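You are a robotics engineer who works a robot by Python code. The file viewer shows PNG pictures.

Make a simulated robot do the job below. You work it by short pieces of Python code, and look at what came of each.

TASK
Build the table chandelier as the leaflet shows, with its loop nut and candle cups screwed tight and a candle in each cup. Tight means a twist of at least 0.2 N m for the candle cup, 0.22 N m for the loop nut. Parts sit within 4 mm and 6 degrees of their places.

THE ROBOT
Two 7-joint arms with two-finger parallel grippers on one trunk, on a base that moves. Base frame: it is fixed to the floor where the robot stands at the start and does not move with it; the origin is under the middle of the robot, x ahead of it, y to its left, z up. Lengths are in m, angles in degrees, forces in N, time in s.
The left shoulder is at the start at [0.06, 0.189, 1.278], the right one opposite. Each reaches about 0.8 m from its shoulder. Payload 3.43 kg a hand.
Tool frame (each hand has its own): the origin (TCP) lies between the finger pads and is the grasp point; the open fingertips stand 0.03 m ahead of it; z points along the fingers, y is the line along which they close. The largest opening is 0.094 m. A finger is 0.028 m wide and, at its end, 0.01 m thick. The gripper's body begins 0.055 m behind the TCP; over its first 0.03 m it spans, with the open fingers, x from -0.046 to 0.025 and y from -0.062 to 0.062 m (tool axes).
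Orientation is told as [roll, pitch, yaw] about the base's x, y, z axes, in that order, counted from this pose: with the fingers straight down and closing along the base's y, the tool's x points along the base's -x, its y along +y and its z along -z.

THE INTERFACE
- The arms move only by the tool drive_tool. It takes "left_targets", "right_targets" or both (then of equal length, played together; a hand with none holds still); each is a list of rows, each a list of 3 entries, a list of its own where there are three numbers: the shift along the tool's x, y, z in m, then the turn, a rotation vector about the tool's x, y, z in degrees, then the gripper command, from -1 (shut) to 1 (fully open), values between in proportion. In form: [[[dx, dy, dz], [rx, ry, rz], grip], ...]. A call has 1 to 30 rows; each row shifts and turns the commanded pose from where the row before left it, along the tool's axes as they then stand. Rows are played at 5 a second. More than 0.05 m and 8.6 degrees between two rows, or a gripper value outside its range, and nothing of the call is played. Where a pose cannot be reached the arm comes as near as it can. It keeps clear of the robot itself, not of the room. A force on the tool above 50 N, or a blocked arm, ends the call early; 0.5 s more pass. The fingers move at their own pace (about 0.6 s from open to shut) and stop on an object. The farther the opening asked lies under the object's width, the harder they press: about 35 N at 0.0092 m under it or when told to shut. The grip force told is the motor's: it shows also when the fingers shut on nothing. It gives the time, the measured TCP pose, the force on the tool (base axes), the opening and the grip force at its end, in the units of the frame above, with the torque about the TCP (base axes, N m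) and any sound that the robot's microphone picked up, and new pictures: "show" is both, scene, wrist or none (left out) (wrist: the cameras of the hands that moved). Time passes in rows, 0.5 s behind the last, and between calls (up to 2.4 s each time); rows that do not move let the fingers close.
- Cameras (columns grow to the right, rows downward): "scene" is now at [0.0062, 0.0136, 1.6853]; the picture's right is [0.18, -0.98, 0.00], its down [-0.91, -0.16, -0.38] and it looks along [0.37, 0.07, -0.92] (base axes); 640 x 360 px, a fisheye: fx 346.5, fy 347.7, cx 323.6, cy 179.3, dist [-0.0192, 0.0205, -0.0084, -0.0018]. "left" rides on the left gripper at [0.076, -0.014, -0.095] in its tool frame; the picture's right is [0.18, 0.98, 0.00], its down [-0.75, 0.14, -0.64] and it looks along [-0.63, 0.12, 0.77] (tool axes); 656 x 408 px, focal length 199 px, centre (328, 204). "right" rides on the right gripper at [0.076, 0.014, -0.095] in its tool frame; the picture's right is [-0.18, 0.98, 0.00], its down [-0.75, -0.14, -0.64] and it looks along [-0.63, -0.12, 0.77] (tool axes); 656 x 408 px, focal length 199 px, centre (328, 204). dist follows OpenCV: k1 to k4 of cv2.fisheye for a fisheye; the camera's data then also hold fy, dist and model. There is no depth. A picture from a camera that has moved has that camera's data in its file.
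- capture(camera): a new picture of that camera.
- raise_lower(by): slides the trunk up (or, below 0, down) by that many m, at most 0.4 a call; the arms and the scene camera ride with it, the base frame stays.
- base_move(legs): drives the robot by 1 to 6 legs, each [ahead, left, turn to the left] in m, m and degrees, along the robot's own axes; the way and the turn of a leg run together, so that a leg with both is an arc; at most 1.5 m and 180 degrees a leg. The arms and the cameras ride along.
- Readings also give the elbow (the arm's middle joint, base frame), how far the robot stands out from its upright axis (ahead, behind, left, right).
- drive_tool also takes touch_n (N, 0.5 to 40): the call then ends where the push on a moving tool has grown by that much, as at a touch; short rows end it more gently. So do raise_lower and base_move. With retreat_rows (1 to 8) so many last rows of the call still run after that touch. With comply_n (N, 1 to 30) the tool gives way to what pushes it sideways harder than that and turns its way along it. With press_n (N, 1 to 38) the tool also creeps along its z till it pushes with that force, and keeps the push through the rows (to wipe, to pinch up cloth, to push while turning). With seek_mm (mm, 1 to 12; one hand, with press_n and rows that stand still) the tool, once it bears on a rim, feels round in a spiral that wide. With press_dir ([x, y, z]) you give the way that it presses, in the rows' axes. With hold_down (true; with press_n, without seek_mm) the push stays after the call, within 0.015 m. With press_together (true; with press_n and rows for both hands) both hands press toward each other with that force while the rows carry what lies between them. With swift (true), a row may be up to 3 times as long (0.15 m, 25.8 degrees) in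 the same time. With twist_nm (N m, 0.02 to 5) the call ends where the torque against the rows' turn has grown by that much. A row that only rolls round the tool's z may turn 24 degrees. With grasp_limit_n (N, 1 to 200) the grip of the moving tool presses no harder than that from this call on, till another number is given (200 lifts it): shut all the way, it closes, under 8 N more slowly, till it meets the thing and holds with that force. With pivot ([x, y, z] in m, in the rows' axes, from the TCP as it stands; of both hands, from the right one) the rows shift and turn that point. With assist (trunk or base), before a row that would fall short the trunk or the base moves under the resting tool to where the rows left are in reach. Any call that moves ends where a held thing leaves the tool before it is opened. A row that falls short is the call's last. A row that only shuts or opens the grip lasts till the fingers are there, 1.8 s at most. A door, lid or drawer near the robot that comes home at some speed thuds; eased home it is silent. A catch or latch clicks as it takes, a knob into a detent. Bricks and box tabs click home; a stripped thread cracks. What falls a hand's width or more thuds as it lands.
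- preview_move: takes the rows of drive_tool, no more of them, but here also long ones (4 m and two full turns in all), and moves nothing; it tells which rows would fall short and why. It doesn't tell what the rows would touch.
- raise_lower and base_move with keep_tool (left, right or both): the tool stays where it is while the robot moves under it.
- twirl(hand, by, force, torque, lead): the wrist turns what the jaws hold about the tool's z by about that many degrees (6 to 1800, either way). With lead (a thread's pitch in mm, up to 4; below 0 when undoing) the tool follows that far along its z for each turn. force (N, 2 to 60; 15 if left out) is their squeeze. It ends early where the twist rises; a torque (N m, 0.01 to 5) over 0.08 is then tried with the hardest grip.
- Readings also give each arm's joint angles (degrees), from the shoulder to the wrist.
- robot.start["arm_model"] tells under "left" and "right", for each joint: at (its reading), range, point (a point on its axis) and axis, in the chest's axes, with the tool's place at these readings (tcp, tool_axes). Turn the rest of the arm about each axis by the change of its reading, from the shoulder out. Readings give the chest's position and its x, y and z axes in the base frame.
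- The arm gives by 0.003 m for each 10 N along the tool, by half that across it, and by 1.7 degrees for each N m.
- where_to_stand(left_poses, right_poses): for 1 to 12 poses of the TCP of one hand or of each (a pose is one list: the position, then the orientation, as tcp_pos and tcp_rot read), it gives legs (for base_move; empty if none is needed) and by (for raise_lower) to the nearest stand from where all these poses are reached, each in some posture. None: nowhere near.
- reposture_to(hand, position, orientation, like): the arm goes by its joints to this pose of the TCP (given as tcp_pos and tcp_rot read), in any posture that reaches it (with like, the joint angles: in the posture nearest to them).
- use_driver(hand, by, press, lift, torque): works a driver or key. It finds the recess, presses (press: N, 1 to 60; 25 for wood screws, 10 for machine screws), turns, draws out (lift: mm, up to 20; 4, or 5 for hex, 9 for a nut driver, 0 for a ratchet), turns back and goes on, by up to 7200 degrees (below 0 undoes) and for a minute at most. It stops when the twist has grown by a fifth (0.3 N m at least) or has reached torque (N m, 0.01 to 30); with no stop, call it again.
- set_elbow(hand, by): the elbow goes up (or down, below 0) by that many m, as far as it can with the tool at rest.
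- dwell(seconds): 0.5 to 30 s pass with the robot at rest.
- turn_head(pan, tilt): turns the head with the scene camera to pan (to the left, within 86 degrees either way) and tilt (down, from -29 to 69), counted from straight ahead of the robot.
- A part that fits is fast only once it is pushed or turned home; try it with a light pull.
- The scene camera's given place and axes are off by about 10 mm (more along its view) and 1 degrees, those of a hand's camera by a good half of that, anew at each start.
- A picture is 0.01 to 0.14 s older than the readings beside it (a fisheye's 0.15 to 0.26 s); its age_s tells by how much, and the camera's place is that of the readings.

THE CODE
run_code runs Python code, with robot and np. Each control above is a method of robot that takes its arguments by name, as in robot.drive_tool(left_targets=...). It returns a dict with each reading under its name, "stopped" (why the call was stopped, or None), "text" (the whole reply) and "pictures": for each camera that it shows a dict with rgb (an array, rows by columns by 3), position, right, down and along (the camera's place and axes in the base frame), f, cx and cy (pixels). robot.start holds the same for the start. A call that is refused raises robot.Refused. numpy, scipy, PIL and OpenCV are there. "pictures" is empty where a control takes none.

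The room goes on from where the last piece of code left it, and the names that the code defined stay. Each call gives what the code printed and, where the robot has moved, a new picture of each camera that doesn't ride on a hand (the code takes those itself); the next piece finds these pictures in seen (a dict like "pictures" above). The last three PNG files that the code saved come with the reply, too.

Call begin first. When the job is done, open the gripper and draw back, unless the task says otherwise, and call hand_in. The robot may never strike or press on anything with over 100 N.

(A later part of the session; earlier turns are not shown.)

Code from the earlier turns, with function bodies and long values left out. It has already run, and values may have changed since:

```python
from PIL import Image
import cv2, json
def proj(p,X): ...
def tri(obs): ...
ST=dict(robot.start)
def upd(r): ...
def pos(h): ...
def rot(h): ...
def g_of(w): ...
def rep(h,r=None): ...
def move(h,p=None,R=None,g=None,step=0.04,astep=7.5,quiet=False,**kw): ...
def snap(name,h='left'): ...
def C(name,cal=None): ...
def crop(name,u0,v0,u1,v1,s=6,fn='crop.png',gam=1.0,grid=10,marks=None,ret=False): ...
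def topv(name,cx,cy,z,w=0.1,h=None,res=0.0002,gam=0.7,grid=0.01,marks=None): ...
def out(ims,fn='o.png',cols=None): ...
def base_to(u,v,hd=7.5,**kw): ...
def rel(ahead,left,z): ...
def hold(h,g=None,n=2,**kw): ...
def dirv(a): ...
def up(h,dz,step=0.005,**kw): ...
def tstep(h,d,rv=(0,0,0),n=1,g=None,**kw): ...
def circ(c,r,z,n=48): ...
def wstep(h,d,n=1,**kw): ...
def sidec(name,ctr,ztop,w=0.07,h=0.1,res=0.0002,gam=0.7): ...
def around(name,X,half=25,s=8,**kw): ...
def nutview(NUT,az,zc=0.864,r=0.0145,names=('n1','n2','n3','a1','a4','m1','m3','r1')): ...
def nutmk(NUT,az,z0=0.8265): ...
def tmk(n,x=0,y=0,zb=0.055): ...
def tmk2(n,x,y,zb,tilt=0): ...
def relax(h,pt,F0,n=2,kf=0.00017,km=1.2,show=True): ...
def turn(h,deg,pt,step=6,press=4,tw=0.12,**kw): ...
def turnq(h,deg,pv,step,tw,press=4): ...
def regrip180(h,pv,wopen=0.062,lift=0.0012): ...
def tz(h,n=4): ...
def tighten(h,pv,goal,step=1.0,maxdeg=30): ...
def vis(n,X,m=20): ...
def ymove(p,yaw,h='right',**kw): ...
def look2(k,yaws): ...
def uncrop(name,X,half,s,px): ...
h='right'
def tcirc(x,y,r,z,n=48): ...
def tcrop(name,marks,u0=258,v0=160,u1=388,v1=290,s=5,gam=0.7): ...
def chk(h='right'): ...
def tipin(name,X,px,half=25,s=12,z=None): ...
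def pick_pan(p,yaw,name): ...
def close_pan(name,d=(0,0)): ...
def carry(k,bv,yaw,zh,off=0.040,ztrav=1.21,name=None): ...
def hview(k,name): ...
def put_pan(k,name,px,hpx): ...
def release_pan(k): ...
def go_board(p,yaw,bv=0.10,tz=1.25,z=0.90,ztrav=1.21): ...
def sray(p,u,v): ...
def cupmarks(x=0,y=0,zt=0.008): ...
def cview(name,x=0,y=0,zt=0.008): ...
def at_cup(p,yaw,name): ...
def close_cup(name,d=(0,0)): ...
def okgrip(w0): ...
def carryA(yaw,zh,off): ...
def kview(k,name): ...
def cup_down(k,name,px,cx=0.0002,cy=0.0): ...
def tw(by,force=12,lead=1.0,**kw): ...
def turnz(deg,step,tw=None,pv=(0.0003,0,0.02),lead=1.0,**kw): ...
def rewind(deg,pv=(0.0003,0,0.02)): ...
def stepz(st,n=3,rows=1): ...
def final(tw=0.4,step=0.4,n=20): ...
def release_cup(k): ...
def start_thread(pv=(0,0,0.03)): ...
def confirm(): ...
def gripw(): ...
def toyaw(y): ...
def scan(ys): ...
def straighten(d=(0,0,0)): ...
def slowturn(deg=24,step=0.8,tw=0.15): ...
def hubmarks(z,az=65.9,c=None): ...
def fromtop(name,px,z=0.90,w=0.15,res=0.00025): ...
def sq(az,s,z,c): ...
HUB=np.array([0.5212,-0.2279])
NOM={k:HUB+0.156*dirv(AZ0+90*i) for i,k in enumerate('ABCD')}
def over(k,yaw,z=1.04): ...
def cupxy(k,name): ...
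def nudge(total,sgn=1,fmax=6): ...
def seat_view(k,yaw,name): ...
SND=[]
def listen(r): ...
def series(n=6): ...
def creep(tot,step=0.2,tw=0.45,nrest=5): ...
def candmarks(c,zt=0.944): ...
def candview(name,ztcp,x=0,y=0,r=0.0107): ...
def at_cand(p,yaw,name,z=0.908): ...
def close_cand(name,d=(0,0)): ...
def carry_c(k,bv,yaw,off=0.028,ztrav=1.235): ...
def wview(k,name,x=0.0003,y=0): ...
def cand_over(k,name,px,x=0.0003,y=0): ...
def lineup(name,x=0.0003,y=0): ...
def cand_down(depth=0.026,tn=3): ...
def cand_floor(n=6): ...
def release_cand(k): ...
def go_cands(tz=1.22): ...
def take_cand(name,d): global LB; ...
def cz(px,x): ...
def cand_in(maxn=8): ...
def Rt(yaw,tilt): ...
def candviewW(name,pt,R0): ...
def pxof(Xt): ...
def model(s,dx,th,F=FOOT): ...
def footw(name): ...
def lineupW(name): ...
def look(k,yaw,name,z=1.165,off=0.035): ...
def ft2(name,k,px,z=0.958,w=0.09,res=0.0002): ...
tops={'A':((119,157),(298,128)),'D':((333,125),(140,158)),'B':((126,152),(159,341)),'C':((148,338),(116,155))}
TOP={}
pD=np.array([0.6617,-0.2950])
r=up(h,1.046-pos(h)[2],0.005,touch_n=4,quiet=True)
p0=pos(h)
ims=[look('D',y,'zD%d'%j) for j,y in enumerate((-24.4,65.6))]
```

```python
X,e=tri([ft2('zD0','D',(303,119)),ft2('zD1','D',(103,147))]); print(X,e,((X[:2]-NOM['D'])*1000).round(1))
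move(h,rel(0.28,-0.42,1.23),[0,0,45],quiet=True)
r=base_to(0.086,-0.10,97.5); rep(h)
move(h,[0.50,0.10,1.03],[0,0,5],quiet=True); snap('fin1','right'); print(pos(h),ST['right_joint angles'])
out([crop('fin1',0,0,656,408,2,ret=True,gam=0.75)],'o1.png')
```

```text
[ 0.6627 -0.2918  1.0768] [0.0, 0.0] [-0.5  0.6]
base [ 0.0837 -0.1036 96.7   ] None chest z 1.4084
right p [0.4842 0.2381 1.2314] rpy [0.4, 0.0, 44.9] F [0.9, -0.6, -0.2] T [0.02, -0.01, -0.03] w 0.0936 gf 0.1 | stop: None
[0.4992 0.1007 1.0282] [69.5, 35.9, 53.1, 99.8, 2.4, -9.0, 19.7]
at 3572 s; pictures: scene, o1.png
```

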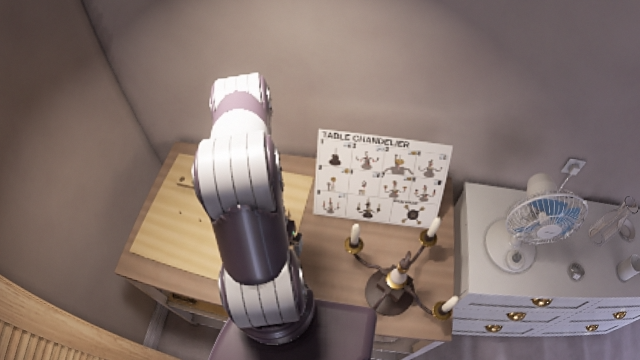

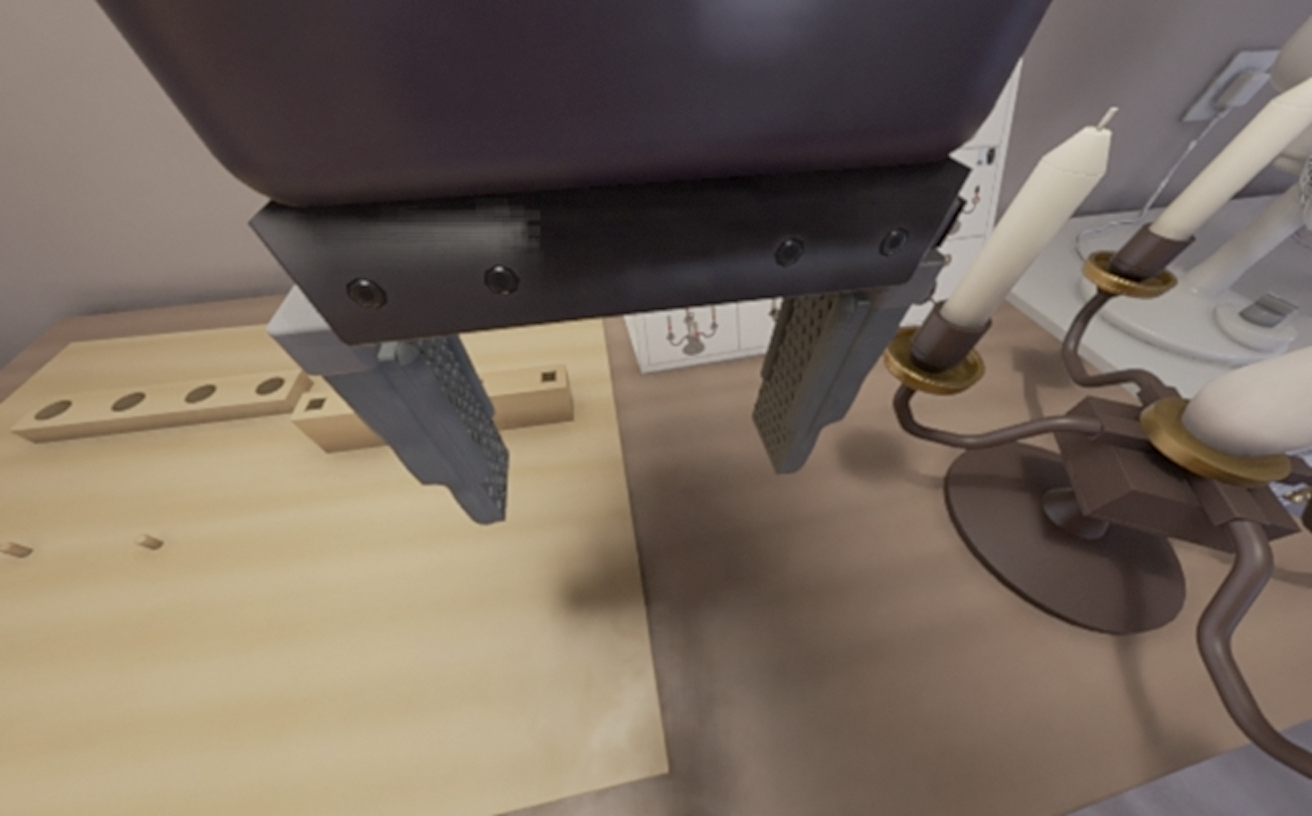

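```python
move(h,[0.54,0.20,1.07],[0,0,-35],quiet=True); snap('fin2','right'); print(pos(h),ST['right_joint angles'])
ims=[sidec('fin2',NOM[k],1.10,0.07,0.17,0.0003) for k in 'ADBC']+[sidec('fin2',HUB,1.12,0.07,0.17,0.0003)]
out(ims,'o1.png'); out([crop('fin2',328,0,656,408,3,ret=True,gam=0.75)],'o2.png')
```

```text
[0.542  0.199  1.0701] [58.4, 38.5, 36.7, 96.3, 3.3, 8.3, 70.0]
fin2 elev 23.0
fin2 elev 15.0
fin2 elev 20.0
fin2 elev 14.0
fin2 elev 15.0
at 3574 s; pictures: scene, o1.png, o2.png
```

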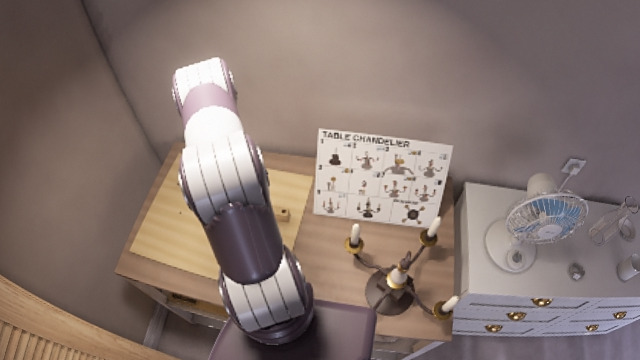

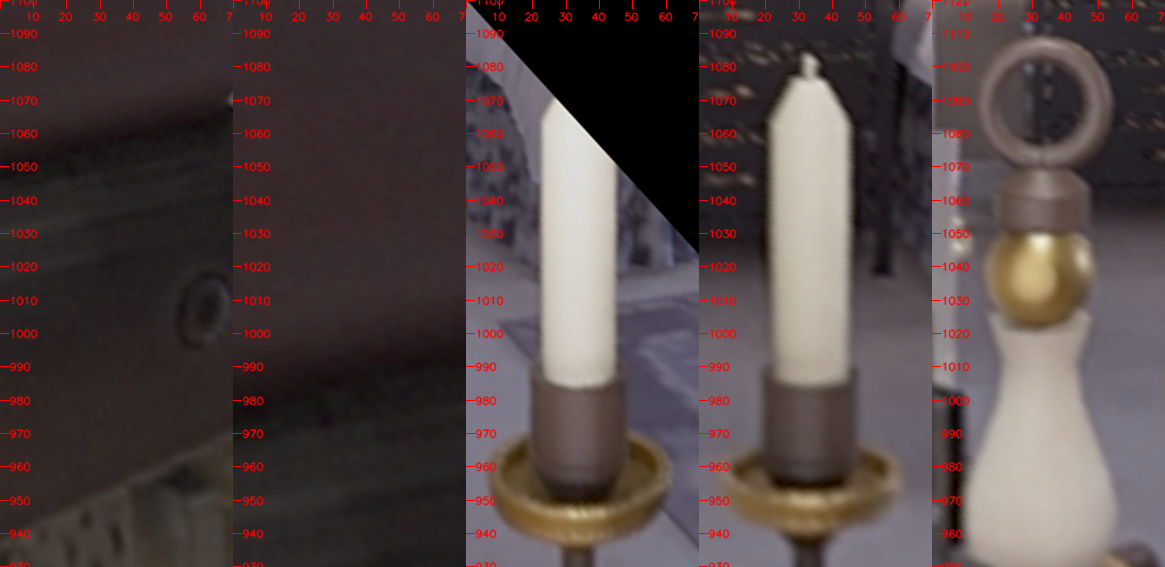

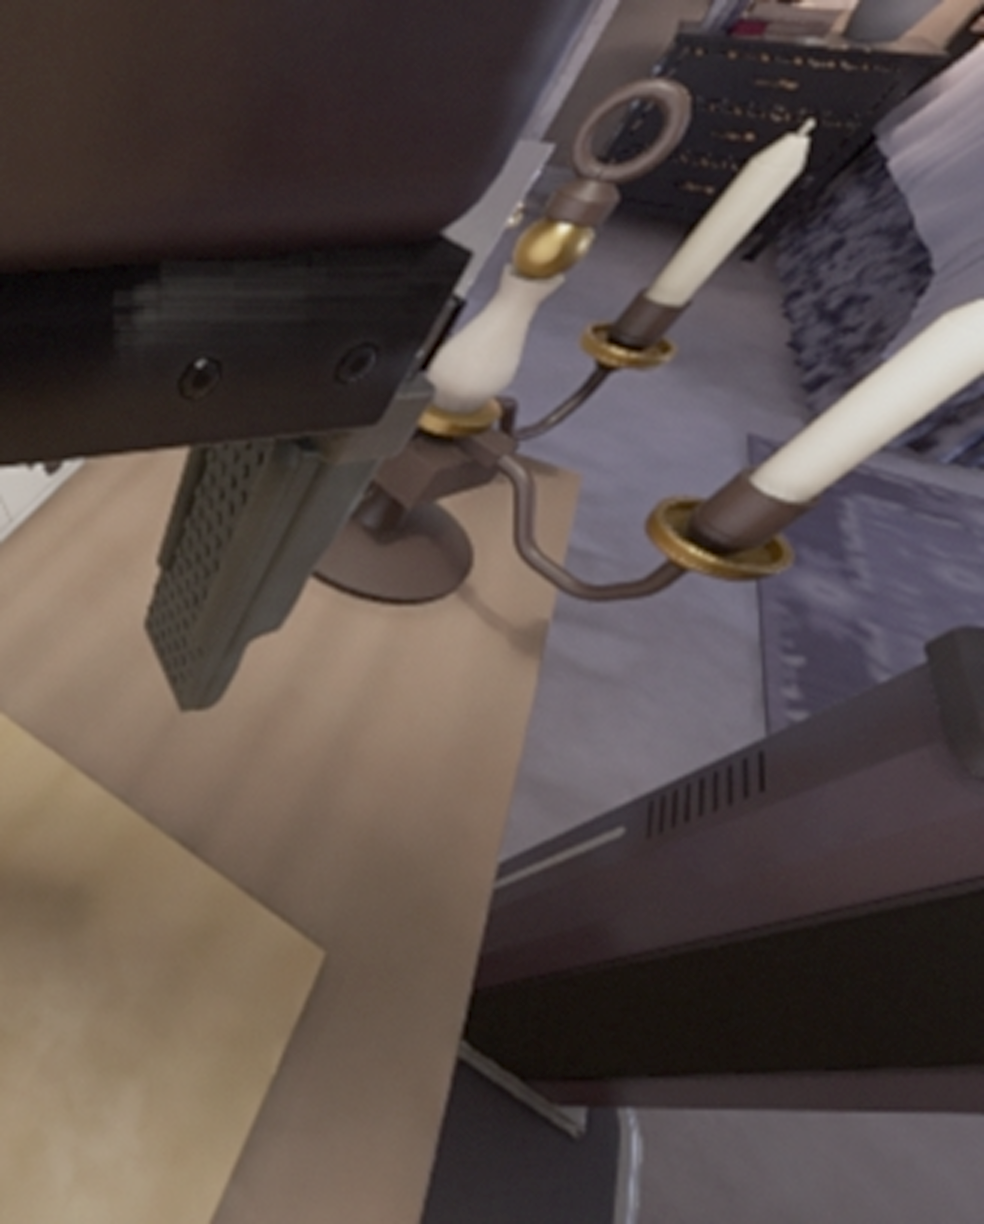

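```python
move(h,[0.54,0.20,1.07],[0,0,-8],quiet=True); snap('fin3','right')
ims=[sidec('fin3',NOM[k],1.10,0.07,0.17,0.0003) for k in 'AD']+[sidec('fin1',NOM[k],1.10,0.07,0.17,0.0003) for k in 'A']+[sidec('fin2',NOM['C'],1.10,0.07,0.17,0.0003)]
out(ims,'o1.png')
out([crop('zD1',0,0,656,408,2,ret=True,gam=0.9)],'o2.png')
out([crop('wA',328,100,656,408,3,ret=True,gam=1.0)],'o3.png')
```

```text
fin3 elev 25.0
fin3 elev 15.0
fin1 elev 23.0
fin2 elev 14.0
at 3576 s; pictures: scene, o1.png, o2.png, o3.png
```

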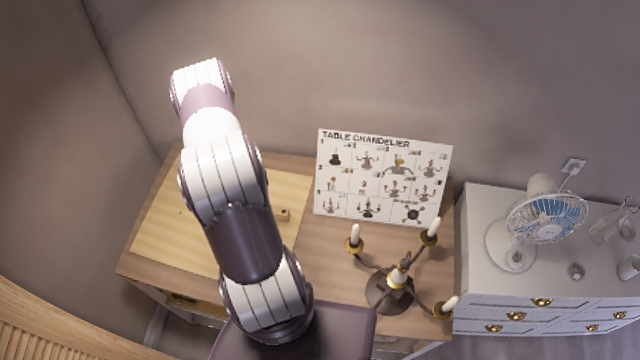

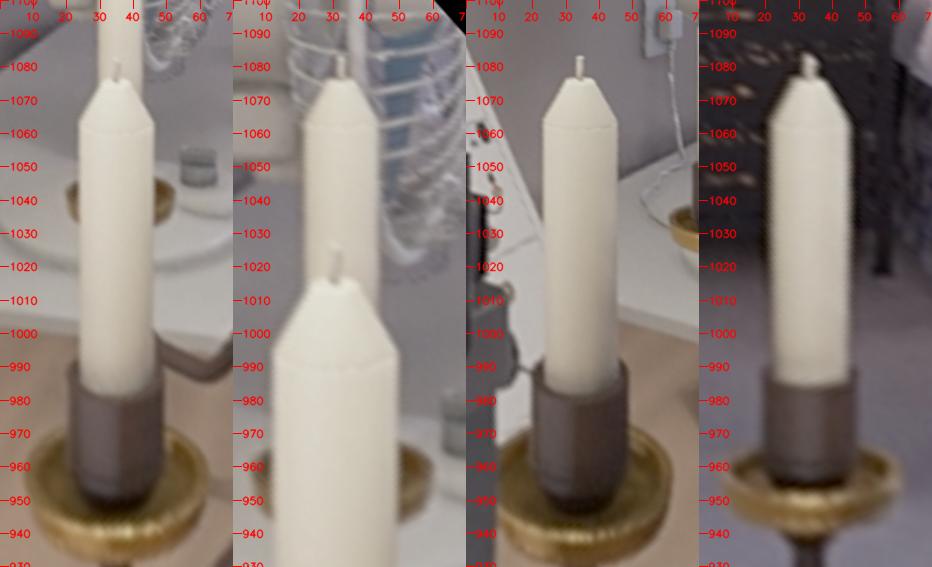

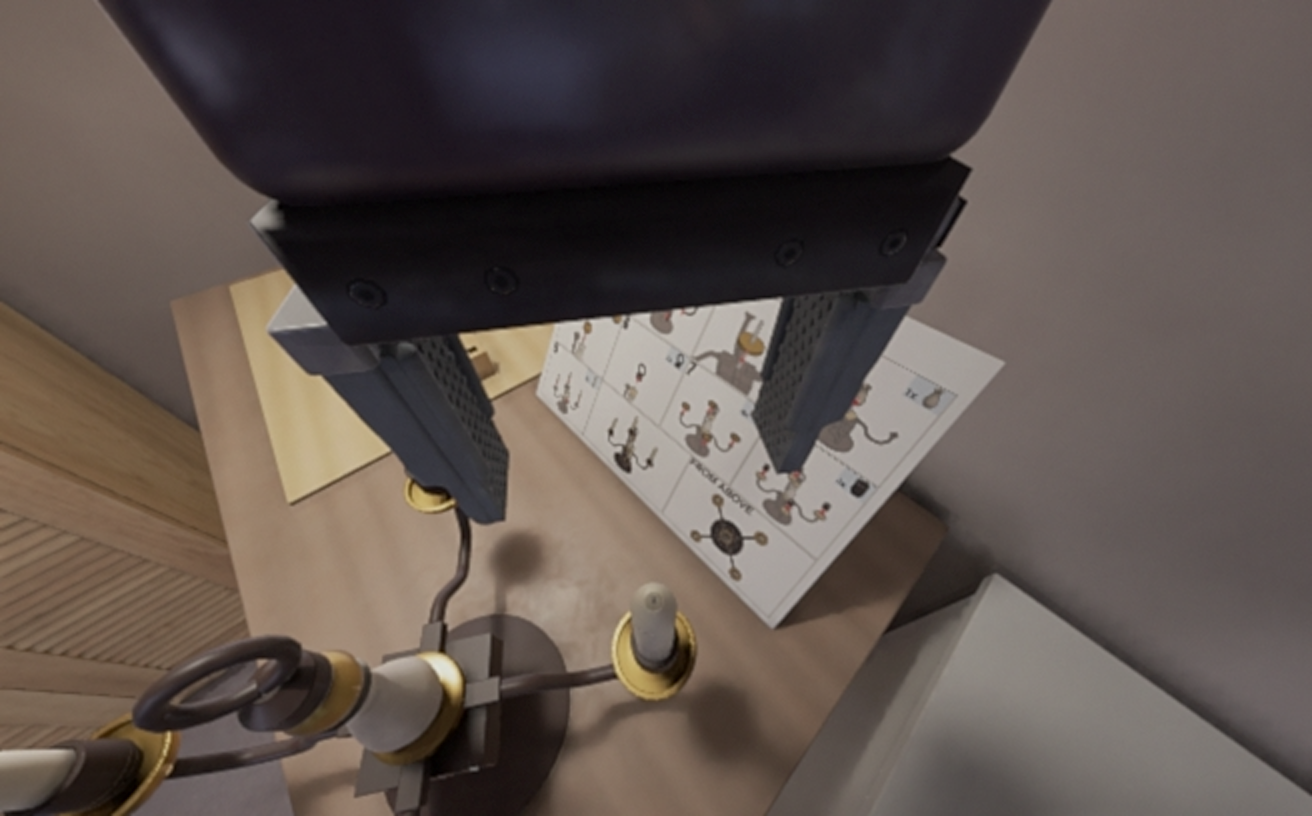

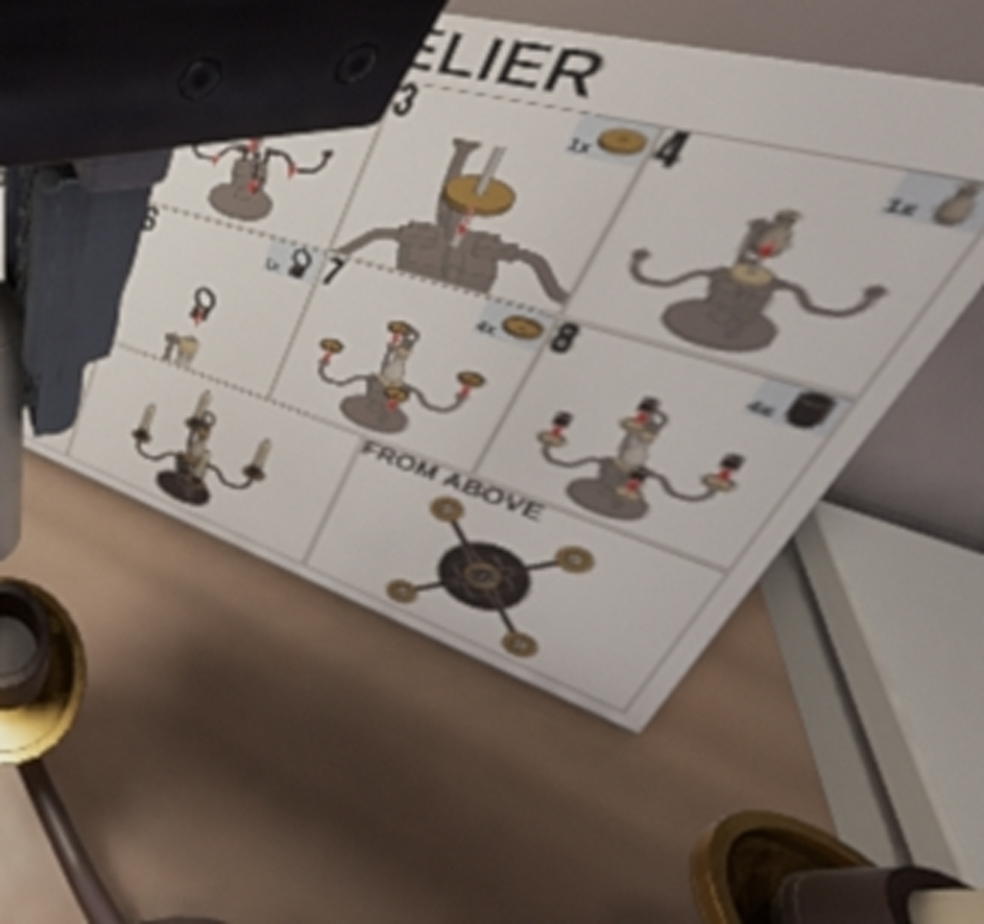

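```python
move(h,rel(0.34,-0.40,1.20),[0,0,45],g=1,quiet=True)
r=base_to(0.086,0.04,97.5)
move(h,rel(0.40,-0.22,1.22),[0,0,80],g=1); 
r=upd(robot.turn_head(pan=-86,tilt=52)); upd(robot.dwell(seconds=3))
rep('left'); print(SND)
im=robot.capture(camera='scene')['pictures']['scene']['rgb']
Image.fromarray(cv2.resize(np.ascontiguousarray(im[70:350,260:620]),None,fx=3,fy=3,interpolation=cv2.INTER_CUBIC)).save('o1.png')
```

```text
base [ 0.0899  0.0374 96.6   ] None chest z 1.4077
right p [0.2568 0.471  1.2201] rpy [-0.1, 0.0, 80.0] F [0.1, 0.0, -0.4] T [-0.02, 0.02, -0.04] w 0.0936 gf 0.0 | stop: None
    right joints allow a turn about the tool's z of: [160.0, -180.0] / stops so far: 1
left p [-0.3488 -0.0232  1.2783] rpy [-0.1, -0.3, -158.3] F [0.9, 0.2, -0.8] T [-0.03, 0.02, 0.02] w 0.0937 gf 0.1 | stop: None
[]
at 3586 s; pictures: scene, o1.png
```

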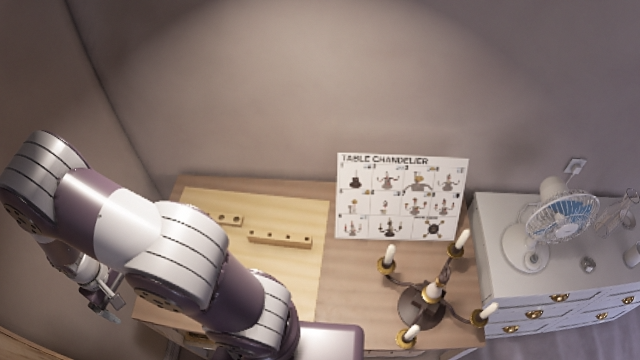

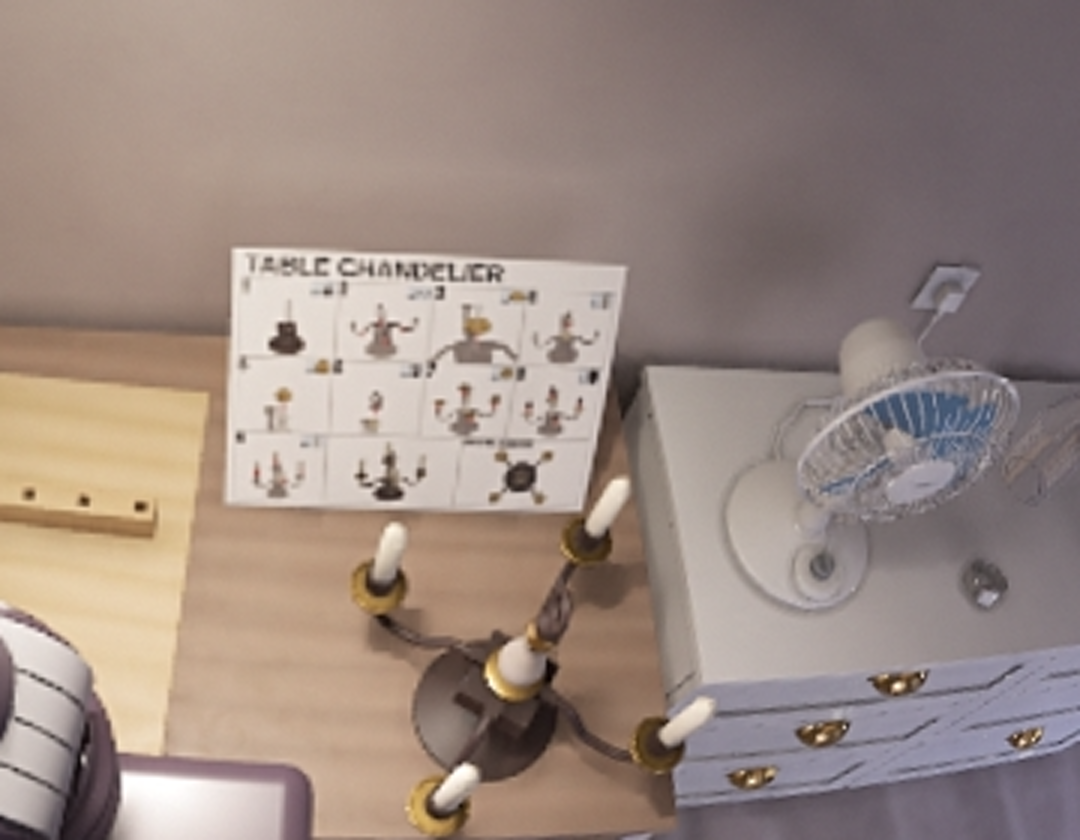

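Request:
hand_in()

```text
Handed in.
```

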